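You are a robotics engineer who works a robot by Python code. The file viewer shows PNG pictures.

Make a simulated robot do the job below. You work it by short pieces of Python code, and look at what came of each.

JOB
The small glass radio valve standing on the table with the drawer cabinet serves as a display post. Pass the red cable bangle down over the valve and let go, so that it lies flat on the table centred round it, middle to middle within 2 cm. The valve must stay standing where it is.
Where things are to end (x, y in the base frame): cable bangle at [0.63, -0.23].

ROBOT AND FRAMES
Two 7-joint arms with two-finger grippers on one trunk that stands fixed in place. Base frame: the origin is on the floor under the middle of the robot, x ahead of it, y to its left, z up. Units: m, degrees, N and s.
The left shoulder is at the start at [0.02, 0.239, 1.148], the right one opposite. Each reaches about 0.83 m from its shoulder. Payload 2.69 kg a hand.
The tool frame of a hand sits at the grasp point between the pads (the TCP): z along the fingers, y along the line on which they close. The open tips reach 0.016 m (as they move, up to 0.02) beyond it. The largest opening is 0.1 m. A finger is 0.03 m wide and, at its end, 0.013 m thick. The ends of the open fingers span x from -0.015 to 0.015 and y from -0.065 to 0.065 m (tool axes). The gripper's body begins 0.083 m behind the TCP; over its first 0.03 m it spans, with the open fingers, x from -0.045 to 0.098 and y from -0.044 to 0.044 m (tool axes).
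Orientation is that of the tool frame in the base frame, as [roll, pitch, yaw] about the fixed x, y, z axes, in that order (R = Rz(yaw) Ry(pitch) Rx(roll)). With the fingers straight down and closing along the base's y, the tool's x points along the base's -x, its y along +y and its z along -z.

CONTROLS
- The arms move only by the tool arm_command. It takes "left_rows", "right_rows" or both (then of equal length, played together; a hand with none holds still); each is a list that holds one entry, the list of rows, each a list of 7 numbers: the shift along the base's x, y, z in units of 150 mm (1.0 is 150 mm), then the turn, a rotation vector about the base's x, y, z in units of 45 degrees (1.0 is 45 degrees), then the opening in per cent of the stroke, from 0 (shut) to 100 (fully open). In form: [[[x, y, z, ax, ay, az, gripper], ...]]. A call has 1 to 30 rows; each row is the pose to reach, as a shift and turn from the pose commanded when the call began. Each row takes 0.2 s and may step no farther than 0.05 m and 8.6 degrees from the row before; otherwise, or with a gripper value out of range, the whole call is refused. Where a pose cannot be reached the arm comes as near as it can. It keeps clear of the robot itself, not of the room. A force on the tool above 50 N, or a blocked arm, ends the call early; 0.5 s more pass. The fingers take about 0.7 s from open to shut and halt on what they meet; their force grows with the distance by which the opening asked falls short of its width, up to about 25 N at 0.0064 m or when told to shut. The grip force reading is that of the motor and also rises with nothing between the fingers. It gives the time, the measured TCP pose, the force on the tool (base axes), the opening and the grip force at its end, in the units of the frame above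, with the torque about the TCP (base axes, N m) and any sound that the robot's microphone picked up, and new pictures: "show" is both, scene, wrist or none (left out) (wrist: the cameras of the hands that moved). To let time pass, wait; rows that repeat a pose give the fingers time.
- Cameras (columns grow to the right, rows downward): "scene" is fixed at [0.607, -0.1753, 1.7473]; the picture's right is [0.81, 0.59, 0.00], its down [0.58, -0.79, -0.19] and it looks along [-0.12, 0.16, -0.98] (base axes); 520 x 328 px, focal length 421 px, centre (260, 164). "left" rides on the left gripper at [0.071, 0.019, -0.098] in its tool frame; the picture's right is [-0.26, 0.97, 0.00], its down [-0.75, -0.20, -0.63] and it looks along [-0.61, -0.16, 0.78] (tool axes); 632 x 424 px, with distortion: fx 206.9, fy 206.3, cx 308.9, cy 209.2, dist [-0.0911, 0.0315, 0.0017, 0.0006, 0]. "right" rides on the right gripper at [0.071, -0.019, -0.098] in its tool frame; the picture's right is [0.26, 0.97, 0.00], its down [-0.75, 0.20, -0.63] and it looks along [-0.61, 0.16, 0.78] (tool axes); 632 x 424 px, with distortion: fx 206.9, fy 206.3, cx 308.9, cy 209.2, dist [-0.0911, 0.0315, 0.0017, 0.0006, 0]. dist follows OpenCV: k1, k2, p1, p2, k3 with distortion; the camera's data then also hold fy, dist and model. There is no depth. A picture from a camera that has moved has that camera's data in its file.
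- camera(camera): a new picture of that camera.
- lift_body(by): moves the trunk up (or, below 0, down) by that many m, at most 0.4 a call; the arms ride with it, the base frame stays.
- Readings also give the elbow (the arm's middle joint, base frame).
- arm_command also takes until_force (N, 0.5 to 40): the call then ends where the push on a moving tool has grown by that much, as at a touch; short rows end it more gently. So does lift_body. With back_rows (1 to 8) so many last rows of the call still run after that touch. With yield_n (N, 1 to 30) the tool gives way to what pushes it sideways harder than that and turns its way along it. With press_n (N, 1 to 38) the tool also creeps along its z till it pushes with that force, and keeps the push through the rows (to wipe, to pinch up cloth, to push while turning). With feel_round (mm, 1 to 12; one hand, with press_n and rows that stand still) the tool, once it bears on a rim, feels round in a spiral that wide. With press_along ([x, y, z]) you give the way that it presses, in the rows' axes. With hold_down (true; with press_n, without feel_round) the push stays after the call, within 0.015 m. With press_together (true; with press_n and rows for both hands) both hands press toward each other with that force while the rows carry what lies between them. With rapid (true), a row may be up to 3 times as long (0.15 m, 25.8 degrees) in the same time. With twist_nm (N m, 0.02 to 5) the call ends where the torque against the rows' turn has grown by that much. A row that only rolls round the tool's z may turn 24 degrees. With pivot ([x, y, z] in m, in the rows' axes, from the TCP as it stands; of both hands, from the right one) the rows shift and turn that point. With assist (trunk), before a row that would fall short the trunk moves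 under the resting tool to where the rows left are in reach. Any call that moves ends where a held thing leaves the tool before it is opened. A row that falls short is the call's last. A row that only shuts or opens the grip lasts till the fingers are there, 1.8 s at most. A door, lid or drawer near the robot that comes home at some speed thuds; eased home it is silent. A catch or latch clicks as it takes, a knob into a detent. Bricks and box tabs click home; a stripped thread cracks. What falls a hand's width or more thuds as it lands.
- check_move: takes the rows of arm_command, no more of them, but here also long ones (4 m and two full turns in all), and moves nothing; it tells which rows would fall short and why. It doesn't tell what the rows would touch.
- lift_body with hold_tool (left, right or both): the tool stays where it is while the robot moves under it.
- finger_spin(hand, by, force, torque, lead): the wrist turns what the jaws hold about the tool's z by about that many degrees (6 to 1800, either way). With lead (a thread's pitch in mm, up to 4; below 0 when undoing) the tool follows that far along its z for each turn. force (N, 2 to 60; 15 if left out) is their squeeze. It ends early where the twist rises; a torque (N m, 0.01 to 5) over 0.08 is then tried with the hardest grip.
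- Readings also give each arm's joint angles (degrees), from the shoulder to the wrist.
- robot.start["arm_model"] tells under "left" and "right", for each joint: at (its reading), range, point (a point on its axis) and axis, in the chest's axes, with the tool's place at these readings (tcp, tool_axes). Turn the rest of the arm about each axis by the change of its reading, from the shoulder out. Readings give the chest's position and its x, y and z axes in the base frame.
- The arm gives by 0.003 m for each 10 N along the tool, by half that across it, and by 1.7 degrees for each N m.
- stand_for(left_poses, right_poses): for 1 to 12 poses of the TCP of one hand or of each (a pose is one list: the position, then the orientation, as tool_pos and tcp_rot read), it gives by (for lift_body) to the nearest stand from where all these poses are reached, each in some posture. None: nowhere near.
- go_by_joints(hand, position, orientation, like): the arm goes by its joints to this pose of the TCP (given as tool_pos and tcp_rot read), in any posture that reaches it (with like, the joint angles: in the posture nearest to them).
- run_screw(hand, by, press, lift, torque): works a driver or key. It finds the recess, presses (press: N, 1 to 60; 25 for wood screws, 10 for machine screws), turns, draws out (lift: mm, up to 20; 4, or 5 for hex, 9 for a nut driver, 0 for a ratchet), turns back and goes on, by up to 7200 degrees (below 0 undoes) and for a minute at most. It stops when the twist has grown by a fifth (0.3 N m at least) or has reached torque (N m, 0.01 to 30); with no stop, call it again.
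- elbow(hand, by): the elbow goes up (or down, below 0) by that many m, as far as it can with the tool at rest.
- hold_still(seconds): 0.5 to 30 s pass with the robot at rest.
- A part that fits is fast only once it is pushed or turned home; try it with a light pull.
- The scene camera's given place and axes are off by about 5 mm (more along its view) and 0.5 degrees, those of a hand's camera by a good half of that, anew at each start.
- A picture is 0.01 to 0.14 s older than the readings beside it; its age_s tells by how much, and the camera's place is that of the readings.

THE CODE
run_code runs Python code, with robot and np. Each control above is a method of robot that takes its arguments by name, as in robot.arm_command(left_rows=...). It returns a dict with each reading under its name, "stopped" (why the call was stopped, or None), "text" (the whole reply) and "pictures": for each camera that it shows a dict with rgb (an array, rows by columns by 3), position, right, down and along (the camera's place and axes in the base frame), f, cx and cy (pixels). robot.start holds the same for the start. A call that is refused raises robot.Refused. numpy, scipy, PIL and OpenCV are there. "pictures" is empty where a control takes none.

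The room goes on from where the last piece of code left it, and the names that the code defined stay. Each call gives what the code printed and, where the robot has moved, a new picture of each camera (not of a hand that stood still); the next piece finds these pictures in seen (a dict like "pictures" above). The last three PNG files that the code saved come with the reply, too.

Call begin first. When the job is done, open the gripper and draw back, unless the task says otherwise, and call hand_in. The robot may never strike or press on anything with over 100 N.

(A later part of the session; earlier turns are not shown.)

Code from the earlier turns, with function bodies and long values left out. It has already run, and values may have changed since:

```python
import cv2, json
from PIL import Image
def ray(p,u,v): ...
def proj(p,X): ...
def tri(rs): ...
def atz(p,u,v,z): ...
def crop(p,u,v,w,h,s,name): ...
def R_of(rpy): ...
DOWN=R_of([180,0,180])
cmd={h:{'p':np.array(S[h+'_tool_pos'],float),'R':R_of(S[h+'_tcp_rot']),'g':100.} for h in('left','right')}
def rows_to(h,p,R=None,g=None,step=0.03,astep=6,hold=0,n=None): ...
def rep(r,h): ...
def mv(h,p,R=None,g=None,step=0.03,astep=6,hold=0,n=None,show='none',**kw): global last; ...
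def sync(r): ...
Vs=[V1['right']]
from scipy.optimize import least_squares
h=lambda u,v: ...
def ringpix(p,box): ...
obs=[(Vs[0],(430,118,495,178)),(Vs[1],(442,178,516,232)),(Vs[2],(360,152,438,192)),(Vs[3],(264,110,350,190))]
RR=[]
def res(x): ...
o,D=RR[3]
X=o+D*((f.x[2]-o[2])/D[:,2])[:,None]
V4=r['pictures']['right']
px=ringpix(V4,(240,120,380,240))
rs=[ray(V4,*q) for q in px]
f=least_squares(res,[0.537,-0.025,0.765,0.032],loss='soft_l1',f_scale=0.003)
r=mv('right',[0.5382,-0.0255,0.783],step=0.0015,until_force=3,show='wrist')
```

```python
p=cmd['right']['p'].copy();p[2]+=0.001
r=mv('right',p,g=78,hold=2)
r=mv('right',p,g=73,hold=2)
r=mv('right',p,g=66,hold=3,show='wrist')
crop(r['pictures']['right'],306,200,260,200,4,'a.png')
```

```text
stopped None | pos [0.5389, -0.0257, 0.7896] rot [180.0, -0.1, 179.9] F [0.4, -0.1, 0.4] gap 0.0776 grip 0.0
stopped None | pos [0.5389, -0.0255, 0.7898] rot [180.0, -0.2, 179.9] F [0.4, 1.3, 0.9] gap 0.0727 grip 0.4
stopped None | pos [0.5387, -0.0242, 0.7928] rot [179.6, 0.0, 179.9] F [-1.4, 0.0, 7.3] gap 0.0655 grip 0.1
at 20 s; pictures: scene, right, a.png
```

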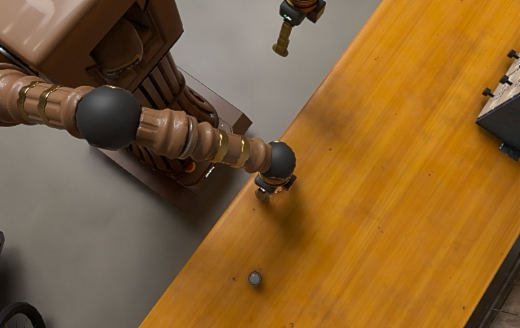

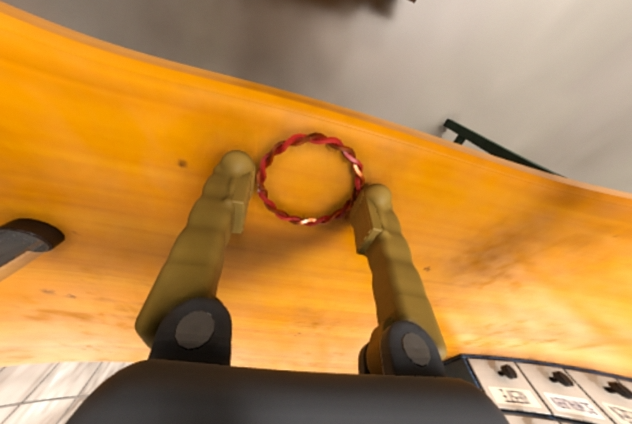

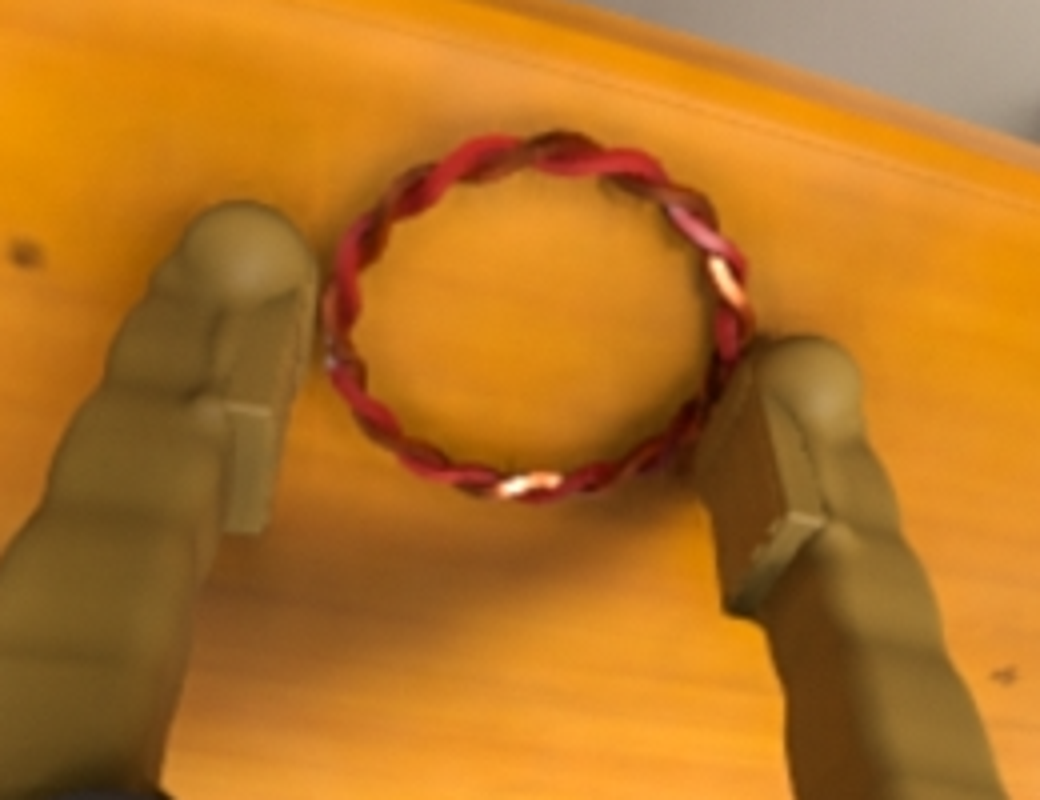

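```python
print(r['text'])
V5=r['pictures']['right']
def fitring(p,box,z=None,r0=0.032,x0=None):
    px=ringpix(p,box);rs=[ray(p,*q) for q in px];o=rs[0][0];D=np.array([d for _,d in rs])
    def e(x):
        zz=x[2] if z is None else z
        X=o+D*((zz-o[2])/D[:,2])[:,None];return np.hypot(X[:,0]-x[0],X[:,1]-x[1])-r0
    f=least_squares(e,x0 if x0 is not None else [0.537,-0.025,0.775],loss='soft_l1',f_scale=0.003);return f.x,np.std(f.fun)
print(fitring(V4,(240,110,380,240)),fitring(V5,(255,120,365,235)))
im=np.array(V5['rgb']).astype(np.uint8)
crop(V5,360,205,80,80,11,'a.png');crop(V5,245,185,80,80,11,'b.png')
for q in [(254,172),(253,190),(362,188),(350,215)]:
    print(q,atz(V5,*q,0.772),atz(V5,*q,0.776))
```

```text
t: 19.8
left_tool_pos: [0.397, 0.2499, 0.9288]
left_tcp_rot: [179.9, -0.1, 180.0]
left_contact_force: [-0.5, -0.6, -0.5]
left_mean force: [0.05, 0.14, -0.07]
left_wrist_torque: [0.02, 0.0, 0.02]
left_finger_gap: 0.0998
left_grip_force: 0.1
left_joint angles: [161.2, 17.5, 10.5, 116.8, -26.8, -49.2, 22.7]
left_elbow: [0.1476, 0.3296, 1.3132]
right_tool_pos: [0.5387, -0.0242, 0.7928]
right_tcp_rot: [179.6, 0.0, 179.9]
right_contact_force: [-1.4, 0.0, 7.3]
right_mean force: [-0.68, -0.48, 4.68]
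right_wrist_torque: [0.24, 0.02, 0.03]
right_finger_gap: 0.0655
right_grip_force: 0.1
right_joint angles: [121.1, -14.3, 20.3, 68.9, -13.3, -51.3, 30.8]
right_elbow: [0.2997, -0.1498, 1.1683]
right joints allow a turn about the tool's z of: [20.0, -220.0]
trunk travel left (down, up): [-0.256, 0.434]
chest position: [0.0169, 0.0003, 1.0294]
chest axes: [[0.9999, 0.0, -0.0166], [0.0, 1.0, 0.0001], [0.0166, -0.0001, 0.9999]]
(array([ 0.53821575, -0.02551536,  0.77564067]), np.float64(0.0017545679948002308)) (array([ 0.53857628, -0.02414893,  0.7775383 ]), np.float64(0.001987931692140062))
(254, 172) [ 0.54074445 -0.06103225  0.772     ] [ 0.53830244 -0.06045732  0.776     ]
(253, 190) [ 0.55515008 -0.06032674  0.772     ] [ 0.55222181 -0.05977563  0.776     ]
(362, 188) [0.53462865 0.0120718  0.772     ] [0.53239308 0.01017908 0.776     ]
(350, 215) [0.559797  0.0132929 0.772    ] [0.55671187 0.01135896 0.776     ]
at 20 s; pictures: a.png, b.png
```

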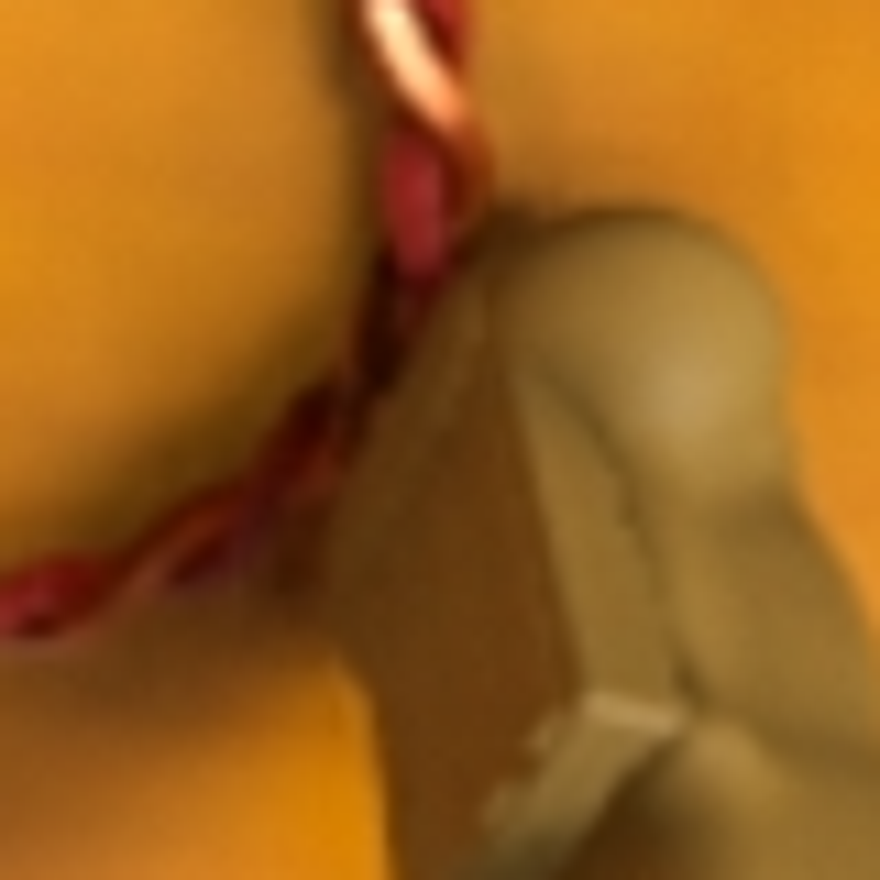

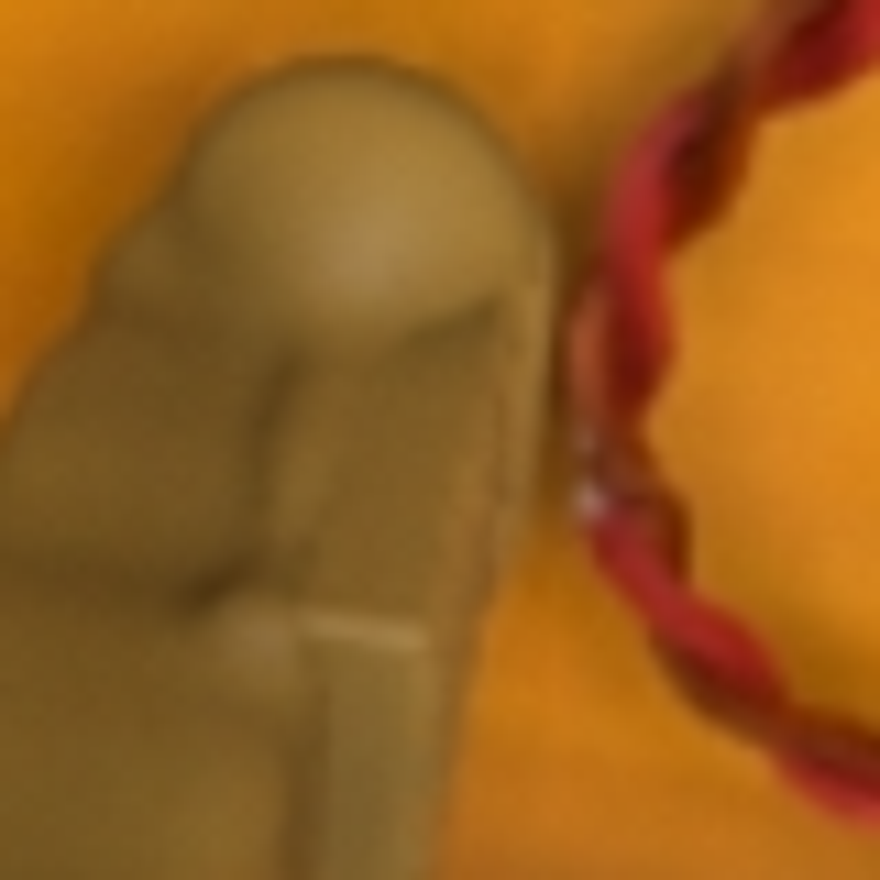

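```python
r=robot.hold_still(seconds=1.0);rep(r,'right');print(r['right_wrist_torque'],r.get('right_mean force'))
V6=robot.camera(camera='right')['pictures']['right']
print(fitring(V6,(255,120,365,235)))
crop(V6,306,190,180,130,6,'a.png')
```

```text
stopped None | pos [0.5388, -0.0242, 0.793] rot [179.6, 0.1, 179.9] F [-1.1, -1.0, 7.8] gap 0.0655 grip 0.0
[0.26, 0.07, 0.06] [-1.06, -0.86, 7.47]
(array([ 0.53870833, -0.0241338 ,  0.77743027]), np.float64(0.0020646162167703786))
at 21 s; pictures: scene, a.png
```

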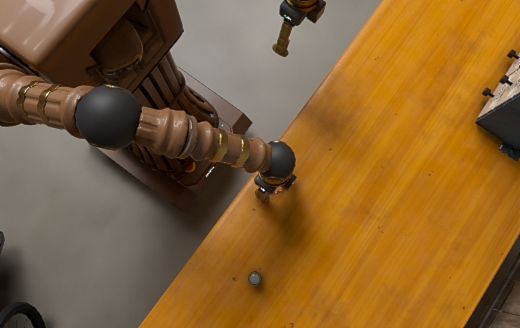

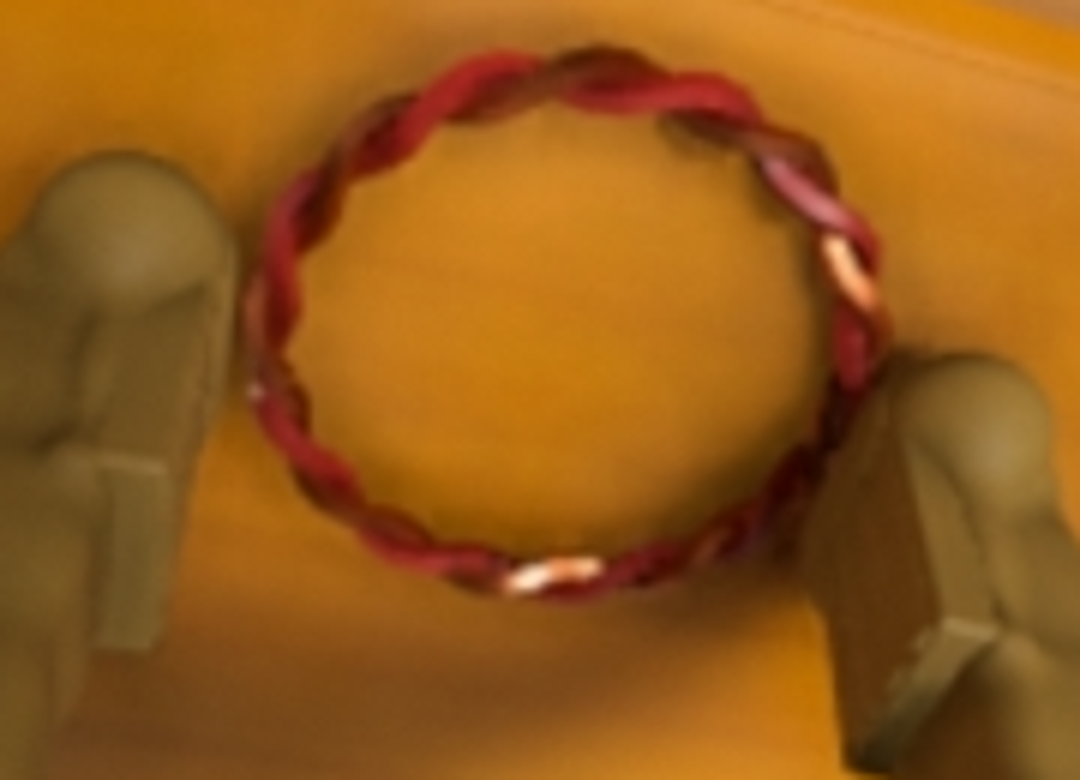

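```python
def toolcam(p,r,h='right'):
    Rm=R_of(r[h+'_tcp_rot']).as_matrix();t=np.array(r[h+'_tool_pos'])
    q=dict(p);q['position']=Rm.T@(np.array(p['position'])-t)
    for k in('right','down','along'):q[k]=Rm.T@np.array(p[k])
    return q
TC=toolcam(V6,r)
for nm,qs in (('86',[(218.5,163),(393,201.2)]),('65',[(237.3,164.5),(378,197)])):
    for q in qs:
        o,d=ray(TC,*q);print(nm,(o+d*(0.0085-o[0])/d[0]).round(4))
p=cmd['right']['p'].copy()
r=mv('right',p,g=76,hold=4,show='wrist');print(r['right_wrist_torque'],r.get('right_mean force'))
V7=r['pictures']['right'];print(fitring(V7,(255,120,365,235)))
crop(V7,306,190,180,130,6,'a.png')
```

```text
86 [ 0.0085 -0.0544  0.0046]
86 [0.0085 0.0525 0.0061]
65 [ 0.0085 -0.0447  0.0074]
65 [0.0085 0.0421 0.0069]
stopped None | pos [0.5376, -0.0254, 0.7934] rot [179.5, -0.1, 179.9] F [-0.8, 0.2, 0.0] gap 0.076 grip 0.1
[0.01, -0.01, -0.01] [-0.18, -0.01, 0.28]
(array([ 0.53781777, -0.02121364,  0.7784439 ]), np.float64(0.002042777367689177))
at 23 s; pictures: scene, right, a.png
```

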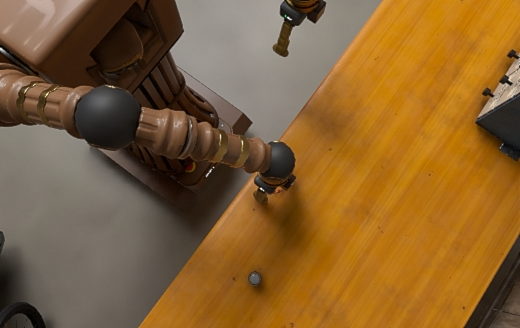

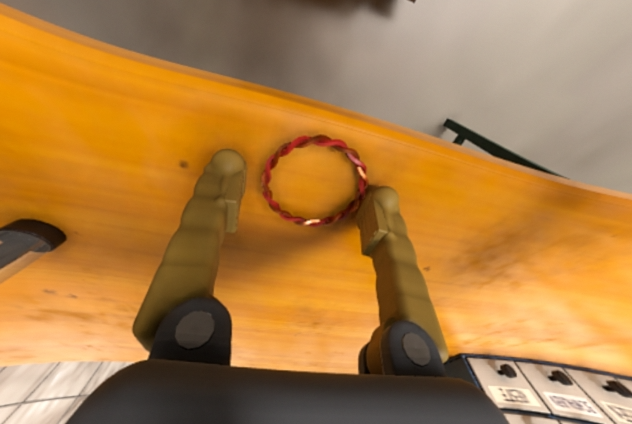

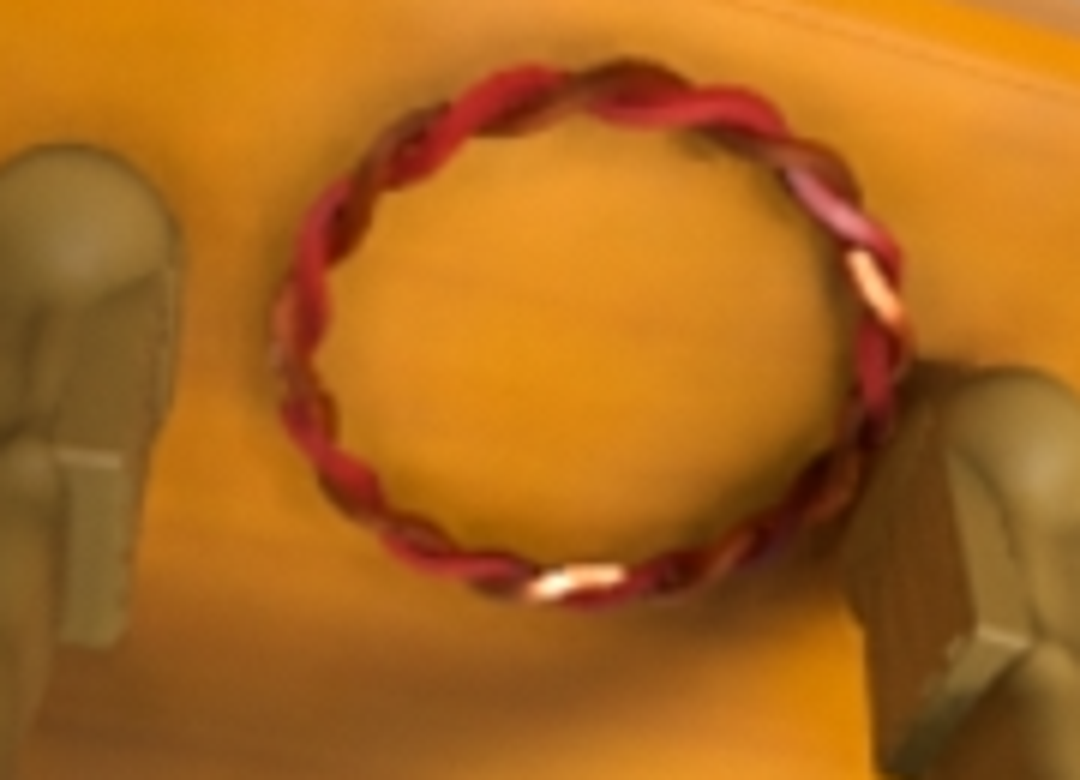

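```python
for nm,q,x in (('top in near',(373.5,228.7),.014),('bot in near',(365.5,191.7),.014),('tip near',(362.7,186.7),.012),('top in far',(358.5,253.3),-.014),('bot far',(349.3,216.7),-.014)):
    o,d=ray(TC,*q);print(nm,(o+d*(x-o[0])/d[0]).round(4))
print('markA',atz(V4,193,149.5,0.772),atz(V6,181.7,163,0.772),atz(V7,183.5,164,0.772))
p=cmd['right']['p'].copy();print(p)
r=mv('right',p,g=84,hold=2)
r=mv('right',p+[0,0,0.015],step=0.005,hold=3,show='wrist')
V8=r['pictures']['right'];print(fitring(V8,(245,110,375,235)),fitring(V8,(245,110,375,235),z=0.775))
crop(V8,306,190,220,160,5,'a.png')
```

```text
top in near [ 0.014   0.0262 -0.0309]
bot in near [0.014  0.0293 0.0001]
tip near [0.012  0.0304 0.0088]
top in far [-0.014   0.0328 -0.022 ]
bot far [-0.014   0.0322  0.0099]
markA [ 0.54406401 -0.10662515  0.772     ] [ 0.545498   -0.10757738  0.772     ] [ 0.54501236 -0.10735164  0.772     ]
[ 0.5384 -0.025   0.789 ]
stopped None | pos [0.5377, -0.0255, 0.7933] rot [179.6, -0.1, 180.0] F [-0.2, 0.4, 0.2] gap 0.0845 grip 0.1
stopped None | pos [0.537, -0.0249, 0.8046] rot [180.0, 0.1, 179.9] F [0.2, 0.1, 0.1] gap 0.0845 grip 0.1
(array([ 0.53803151, -0.02129261,  0.77701666]), np.float64(0.0018660812043307512)) (array([ 0.53900817, -0.02102208,  0.775     ]), np.float64(0.0018985503323247718))
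at 26 s; pictures: scene, right, a.png
```

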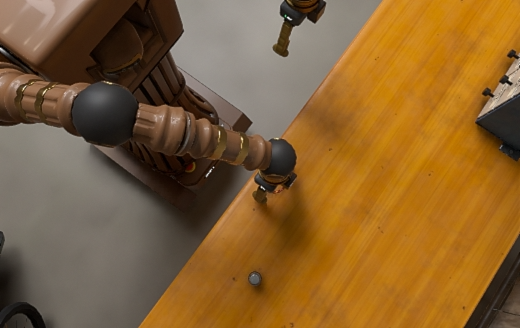

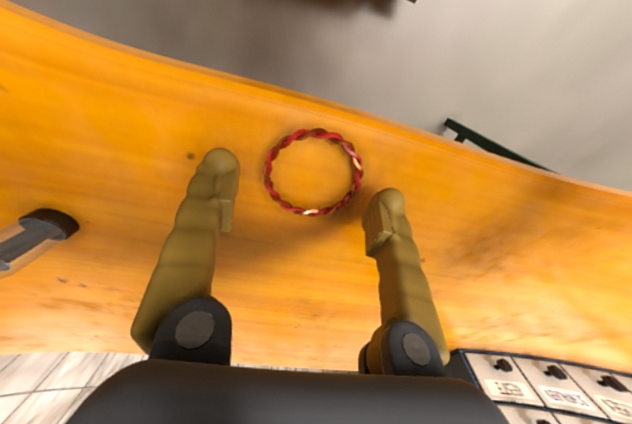

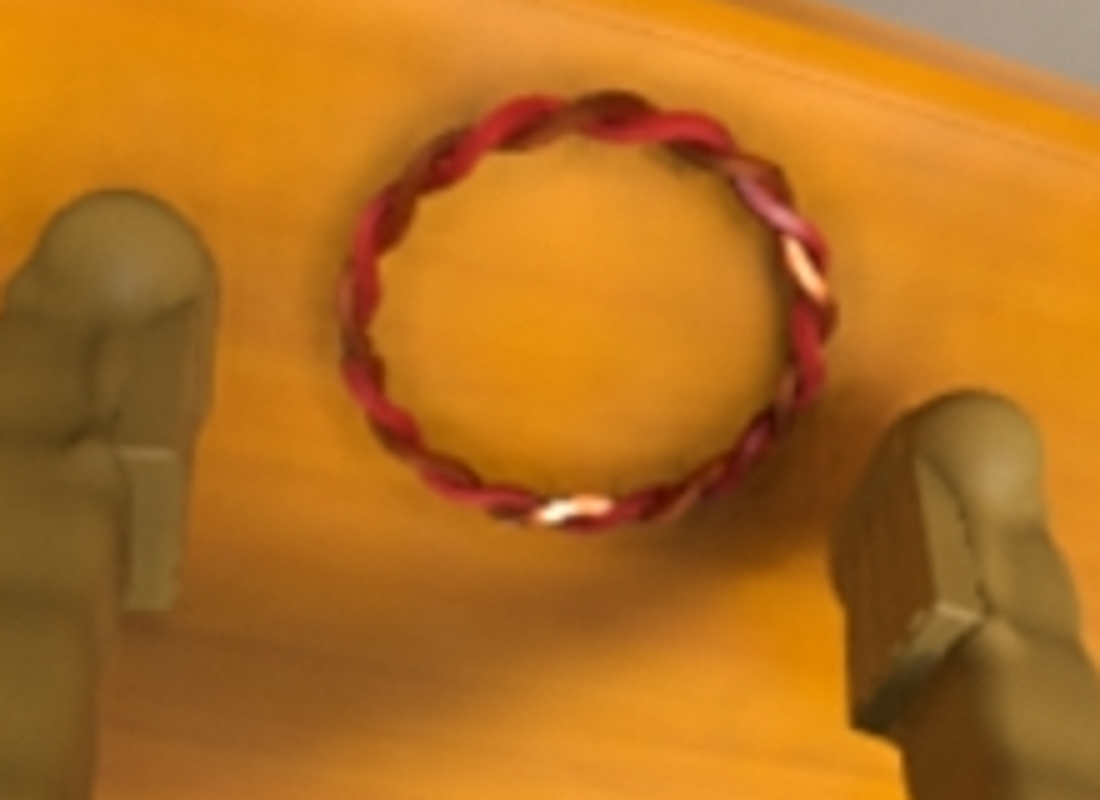

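```python
r=mv('right',[0.539,-0.0212,0.80],g=79,step=0.003,hold=3,show='wrist')
crop(r['pictures']['right'],306,190,220,160,5,'a.png')
r=mv('right',[0.539,-0.0212,0.784],step=0.0012,until_force=3,show='wrist')
crop(r['pictures']['right'],306,190,220,160,5,'b.png')
print(fitring(r['pictures']['right'],(245,110,375,235)))
```

```text
stopped None | pos [0.5384, -0.0211, 0.8001] rot [180.0, 0.0, 179.9] F [0.0, 0.3, -0.5] gap 0.0789 grip 0.1
t: 29.8
left_tool_pos: [0.3975, 0.251, 0.9285]
left_tcp_rot: [179.9, -0.1, 180.0]
left_contact_force: [-0.2, -1.1, -0.4]
left_wrist_torque: [0.01, 0.02, -0.04]
left_finger_gap: 0.0998
left_grip_force: 0.0
left_joint angles: [161.2, 17.5, 10.5, 116.9, -26.9, -49.1, 22.7]
left_elbow: [0.1484, 0.3336, 1.3134]
right_tool_pos: [0.5391, -0.0197, 0.7887]
right_tcp_rot: [180.0, 0.0, 179.9]
right_contact_force: [-0.4, -0.3, 0.2]
right_wrist_torque: [0.0, 0.0, 0.03]
right_finger_gap: 0.0789
right_grip_force: 0.2
right_joint angles: [120.4, -15.3, 20.0, 67.8, -13.0, -51.7, 31.2]
right_elbow: [0.3003, -0.1441, 1.1623]
right joints allow a turn about the tool's z of: [20.0, -220.0]
trunk travel left (down, up): [-0.256, 0.434]
chest position: [0.0178, -0.0002, 1.0301]
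chest axes: [[0.9999, 0.0, -0.0172], [0.0, 1.0, -0.0001], [0.0172, 0.0001, 0.9999]]
stopped in row 13 (right hand): the force on the tool changed by as much as was asked; the commanded pose now lies on the row's line, as far along as the tool got
stopped stopped in row 13 (right hand): the force on the tool changed by as much as was asked; the commanded pose now lies on the row's line, as far along as the tool got | pos [0.5391, -0.0197, 0.7887] rot [180.0, 0.0, 179.9] F [-0.4, -0.3, 0.2] gap 0.0789 grip 0.2
(array([ 0.53686691, -0.02168361,  0.77915048]), np.float64(0.002950150067089105))
at 30 s; pictures: scene, right, a.png, b.png
```

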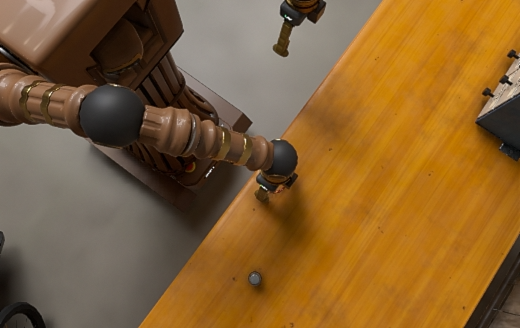

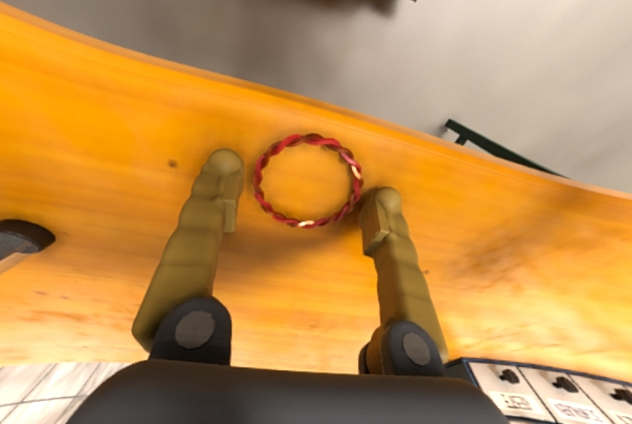

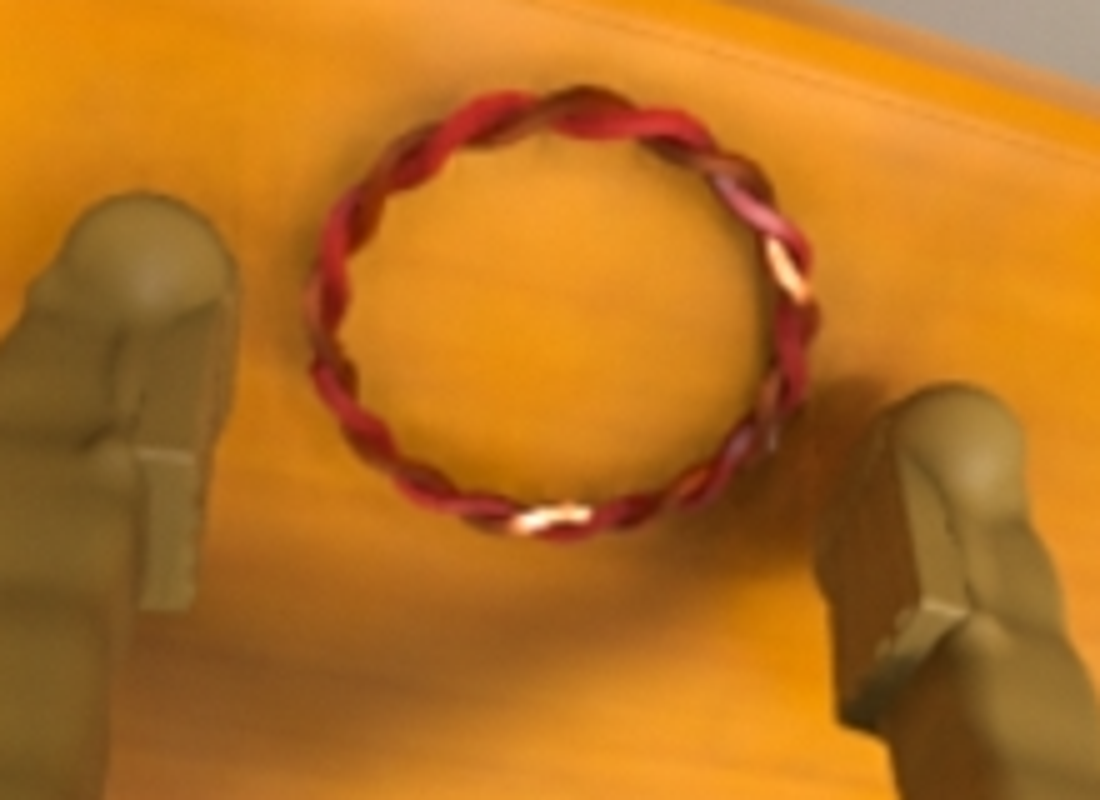

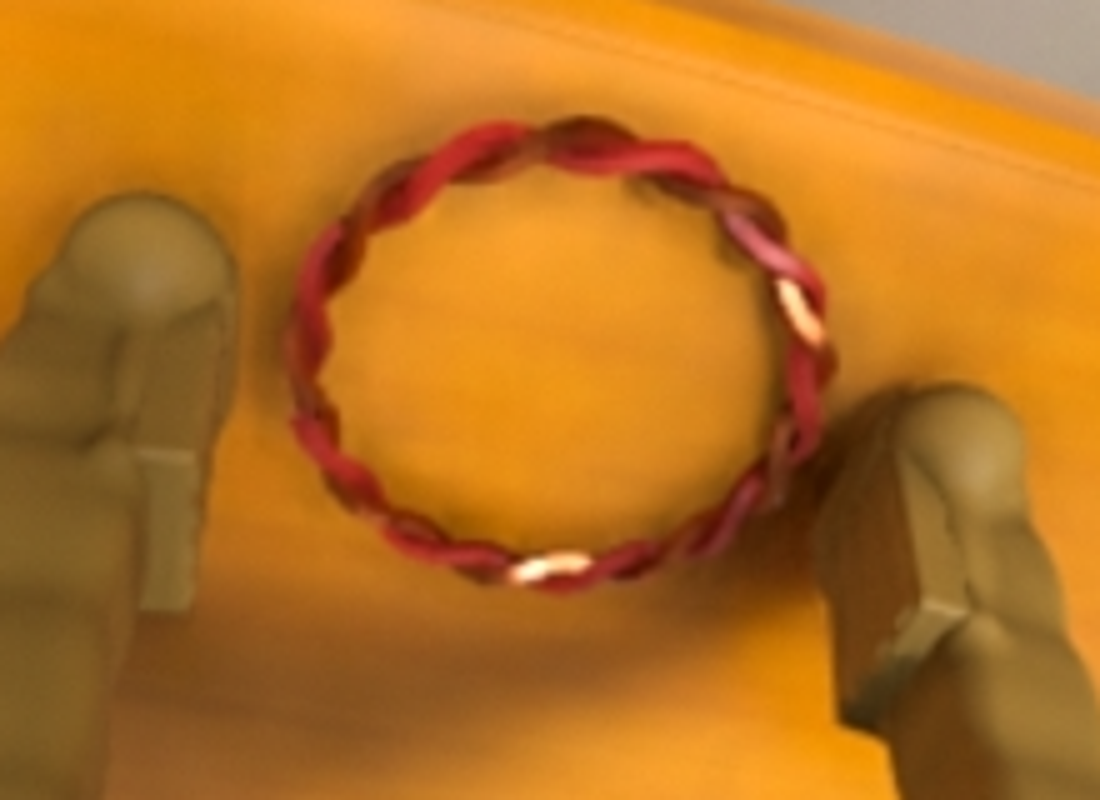

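```python
p=cmd['right']['p'].copy()
for i,g in enumerate((75,71.5,68,64.5)):
    r=mv('right',p,g=g,hold=2,show='wrist');print(r['right_wrist_torque'],r.get('right_mean force'))
    if i>0: crop(r['pictures']['right'],306,190,180,130,6,f's{i}.png')
    if r['right_contact_force'][2]>15 or r['right_grip_force']>8:break
```

```text
stopped None | pos [0.5384, -0.0199, 0.7894] rot [-180.0, -0.1, 179.9] F [-0.1, 0.2, 0.2] gap 0.0755 grip 0.2
[-0.01, 0.01, 0.03] [0.15, 0.37, 0.96]
stopped None | pos [0.5395, -0.0202, 0.7888] rot [-180.0, 0.0, 179.8] F [-1.2, -0.7, 2.8] gap 0.0716 grip 0.5
[-0.06, 0.03, -0.01] [-0.28, -0.03, 1.23]
stopped None | pos [0.5397, -0.0201, 0.7891] rot [-180.0, -0.1, 179.8] F [0.2, 0.2, 2.5] gap 0.0656 grip 0.0
[0.02, 0.0, -0.01] [-0.76, 0.21, 3.26]
stopped None | pos [0.5406, -0.0197, 0.7899] rot [-180.0, -0.1, 179.8] F [1.1, 0.2, 3.4] gap 0.0645 grip 0.1
[-0.03, -0.01, 0.01] [0.24, -0.78, 3.67]
at 36 s; pictures: scene, right, s1.png, s2.png, s3.png
```

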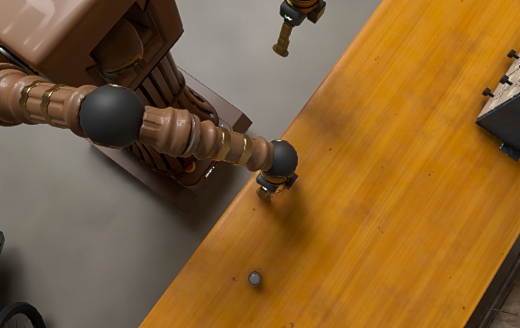

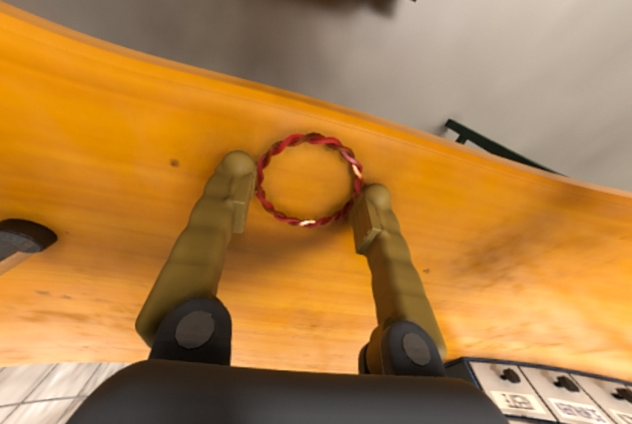

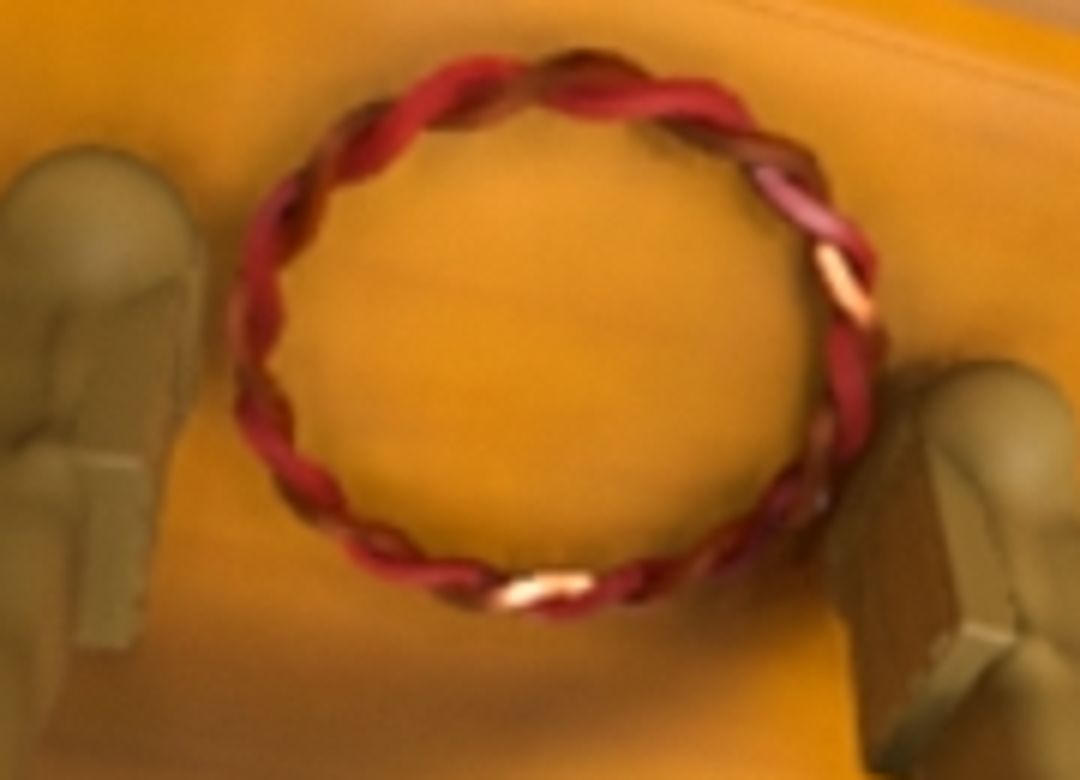

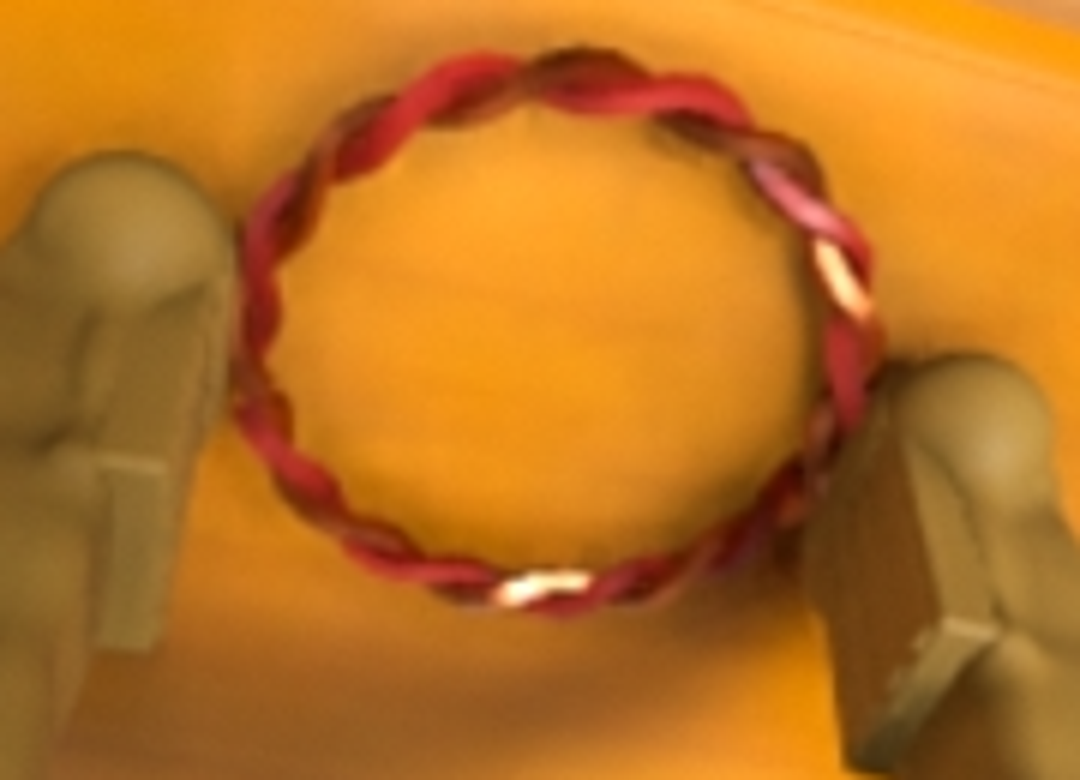

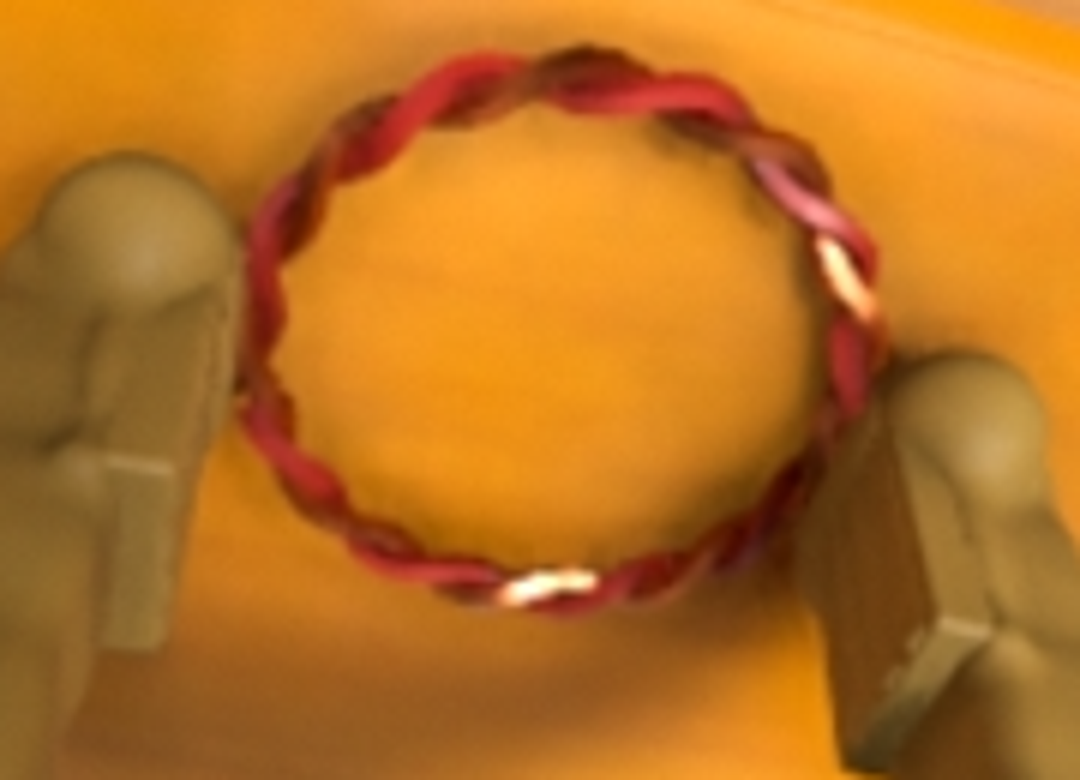

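```python
r=mv('right',p,g=61,hold=3,show='wrist');print(r['right_wrist_torque'],r.get('right_mean force'))
crop(r['pictures']['right'],306,190,180,130,6,'a.png')
```

```text
stopped None | pos [0.5405, -0.0193, 0.7899] rot [180.0, -0.1, 179.8] F [1.3, -1.1, 4.2] gap 0.0655 grip 12.3
[0.03, 0.02, 0.02] [0.53, -0.94, 4.83]
at 37 s; pictures: scene, a.png
```

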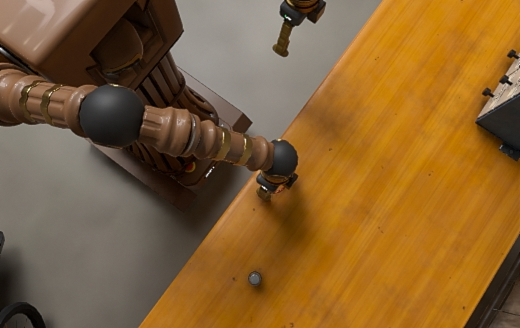

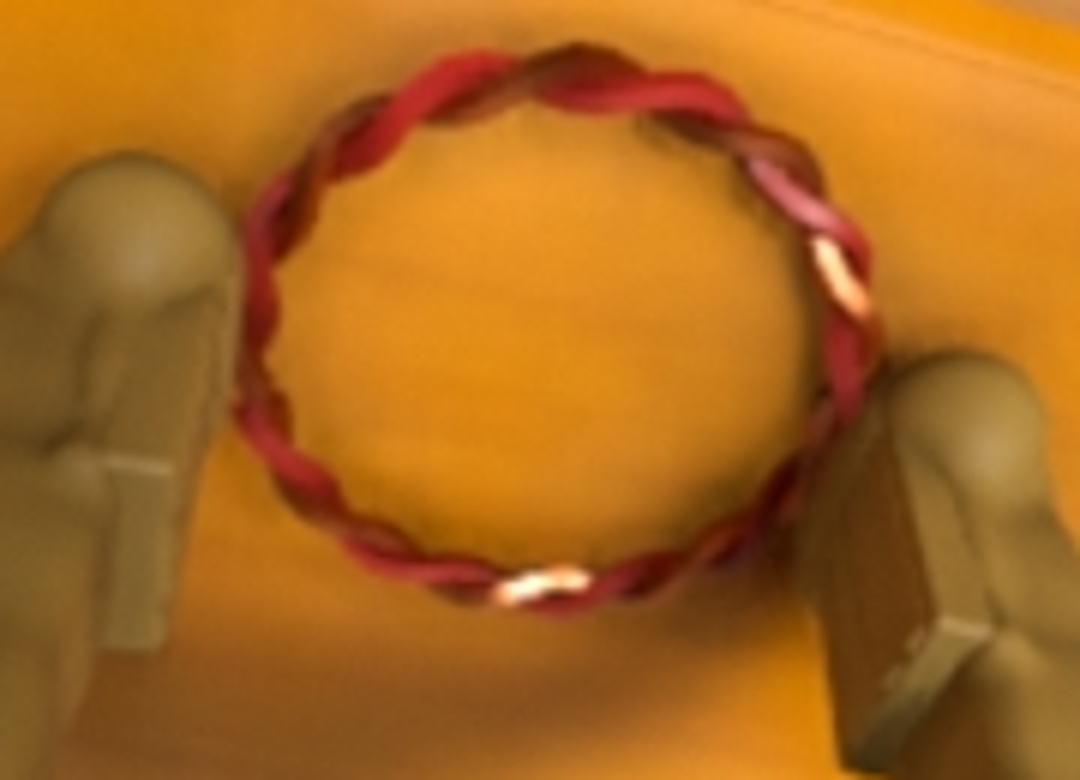

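```python
G0=r['pictures']['right'];print(fitring(toolcam(G0,r),(255,120,365,235),x0=[0,0,0.014]))
r=mv('right',p+[0,0,0.012],step=0.002,hold=2,show='wrist')
G1=r['pictures']['right'];print(fitring(toolcam(G1,r),(255,120,365,235),x0=[0,0,0.014]))
crop(G1,306,190,180,130,6,'a.png')
r=robot.hold_still(seconds=4);rep(r,'right')
G2=robot.camera(camera='right')['pictures']['right'];print(fitring(toolcam(G2,r),(255,120,365,235),x0=[0,0,0.014]))
crop(G2,306,190,180,130,6,'b.png')
```

```text
(array([ 0.00219751, -0.00190404,  0.01288587]), np.float64(0.002044167861837041))
stopped None | pos [0.5389, -0.0196, 0.7996] rot [180.0, -0.2, 179.8] F [-1.0, -0.1, -0.7] gap 0.0655 grip 11.9
(array([ 0.00055892, -0.00050646,  0.01261761]), np.float64(0.001948868233343313))
stopped None | pos [0.5389, -0.0197, 0.7997] rot [180.0, -0.2, 179.8] F [0.4, 0.6, 0.1] gap 0.0655 grip 12.0
(array([ 0.0005716 , -0.00054696,  0.01272579]), np.float64(0.0019652570901112615))
at 43 s; pictures: scene, right, a.png, b.png
```

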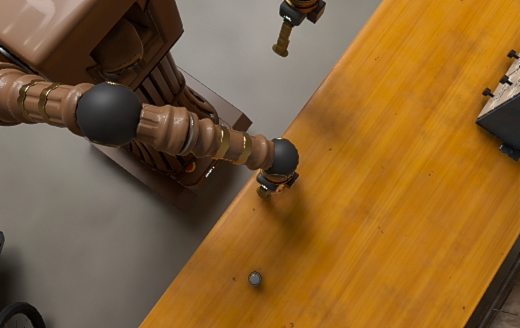

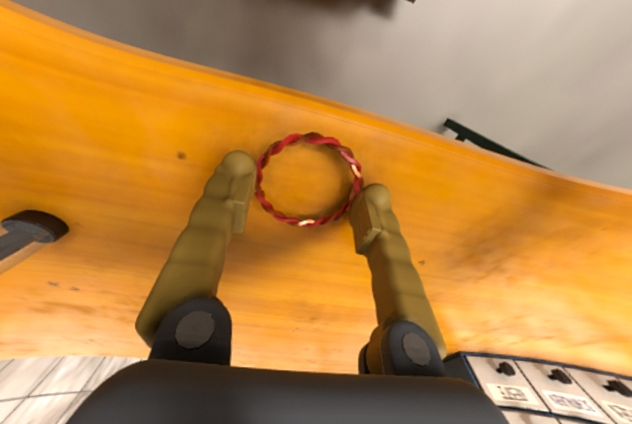

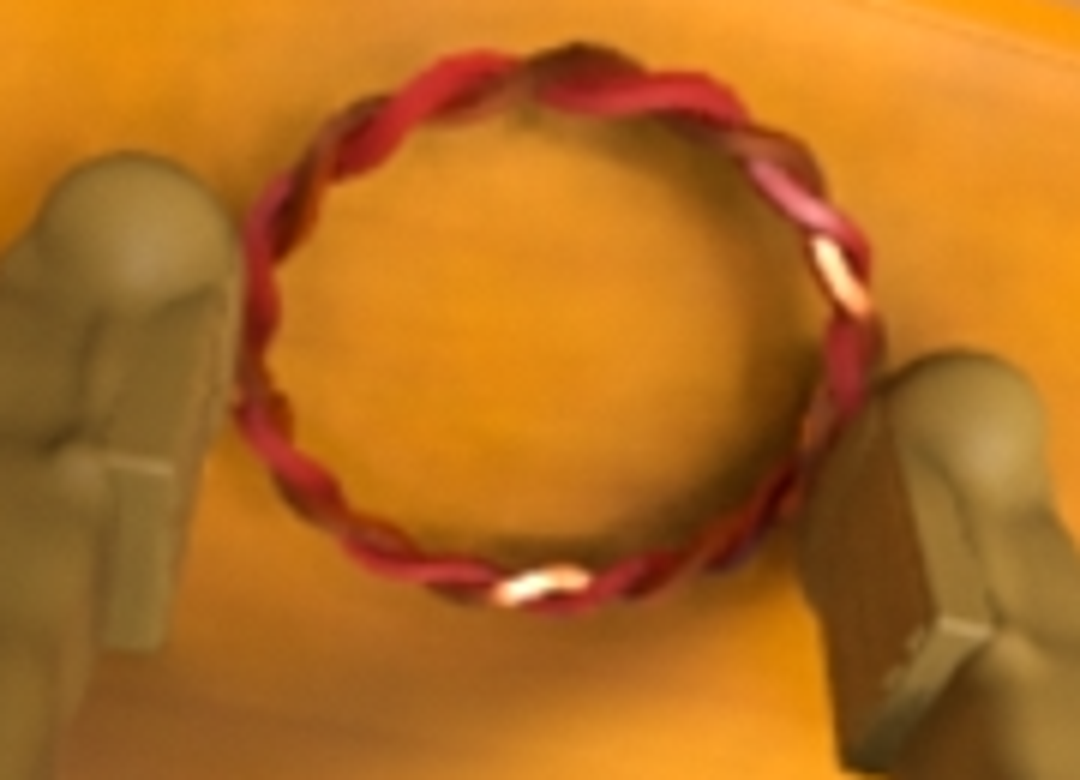

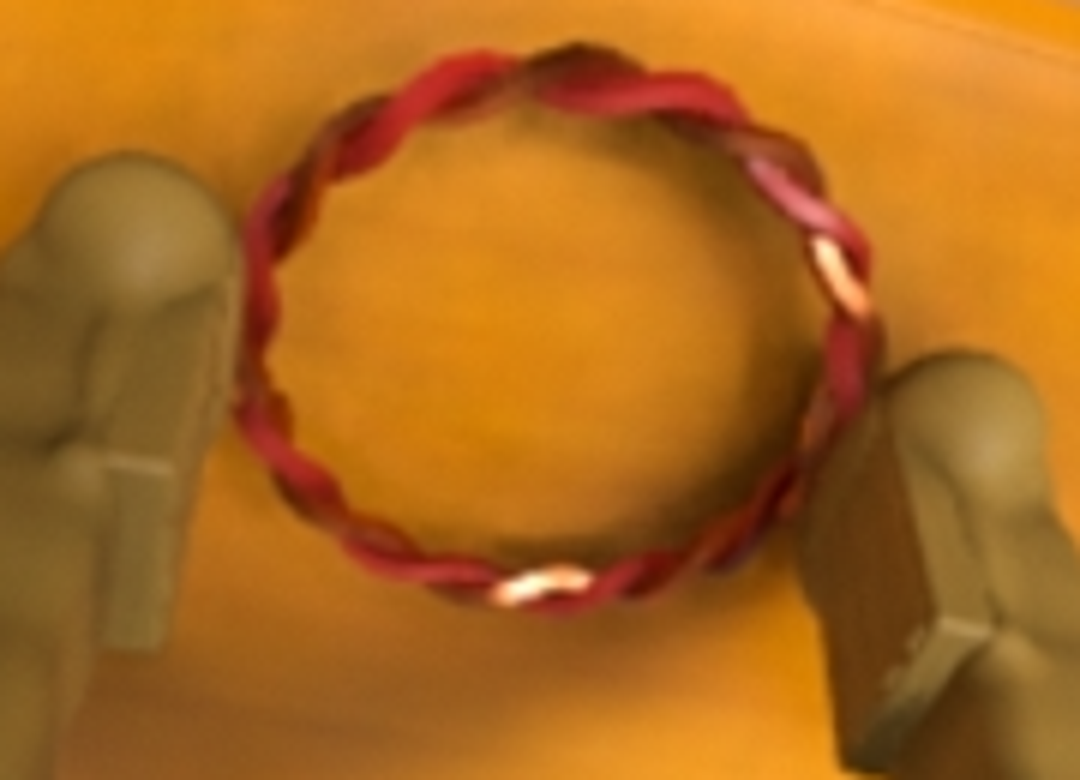

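```python
for z in (0.772,0.816,0.825,0.835,0.845):
    print(z,(proj(Vs[3],[0.637,-0.229,z])[0]+.5-[45,170])*10,(proj(Vs[1],[0.637,-0.229,z])[0]+.5-[257,213])*10)
r=mv('right',[0.60,-0.11,0.808],step=0.01,hold=1)
r=mv('right',[0.62,-0.13,0.875],step=0.01,hold=2,show='wrist')
W1=r['pictures']['right'];print(fitring(toolcam(W1,r),(255,120,365,235),x0=[0,0,0.014]))
```

```text
0.772 [675.20922529 204.60290062] [358.47615752 194.56083403]
0.816 [330.73062696 456.37664564] [335.26738021 474.10132839]
0.825 [240.61649266 519.38972   ] [329.76910424 541.26019906]
0.835 [128.50864057 595.70847227] [323.30935923 620.61774862]
0.845 [2.10045499e-01 6.80074829e+02] [316.45066498 705.40739026]
stopped None | pos [0.6002, -0.11, 0.8079] rot [180.0, -0.2, 179.8] F [-0.6, 0.2, 1.2] gap 0.0655 grip 12.4
stopped None | pos [0.6201, -0.1309, 0.8738] rot [179.9, -0.2, 179.8] F [0.8, -0.4, 0.2] gap 0.0655 grip 11.7
(array([ 0.0019148 , -0.00079671,  0.01266218]), np.float64(0.0016170557211767948))
at 47 s; pictures: scene, right
```

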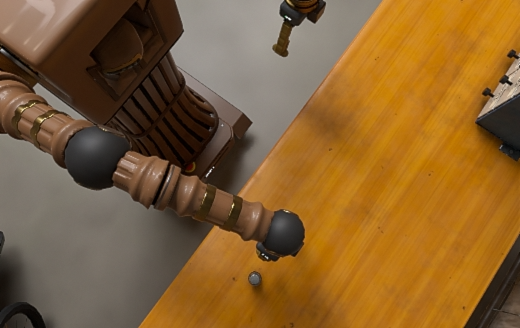

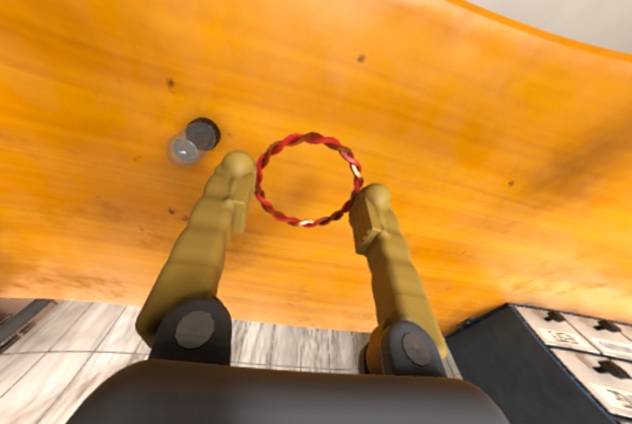

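```python
r=mv('right',[0.637,-0.2285,0.875],step=0.01,hold=3,show='wrist')
W2=r['pictures']['right'];print(fitring(toolcam(W2,r),(255,120,365,235),x0=[0,0,0.014]))
def overlay(p,c,name,u=306,v=170,w=180,h=150,s=6):
    im=np.array(crop(p,u,v,w,h,s,name))
    t=np.linspace(0,2*np.pi,40)
    for z,rad in((0.772,0.0145),(0.816,0.010)):
        q=proj(p,np.stack([c[0]+rad*np.cos(t),c[1]+rad*np.sin(t),z+0*t],1))
        q=(q+.5-[u-w//2,v-h//2])*s
        for a in q: cv2.circle(im,tuple(int(x) for x in a),2,(0,255,255),-1)
    Image.fromarray(im).save(name)
overlay(W2,(0.637,-0.229),'a.png')
overlay(W1,(0.637,-0.229),'b.png',195,142,90,80,10)
```

```text
stopped None | pos [0.6363, -0.2295, 0.8739] rot [179.9, -0.2, 179.9] F [0.5, -0.5, -0.1] gap 0.0655 grip 12.1
(array([ 0.00130292, -0.00167082,  0.01113117]), np.float64(0.0016783237419318565))
at 50 s; pictures: scene, right, a.png, b.png
```

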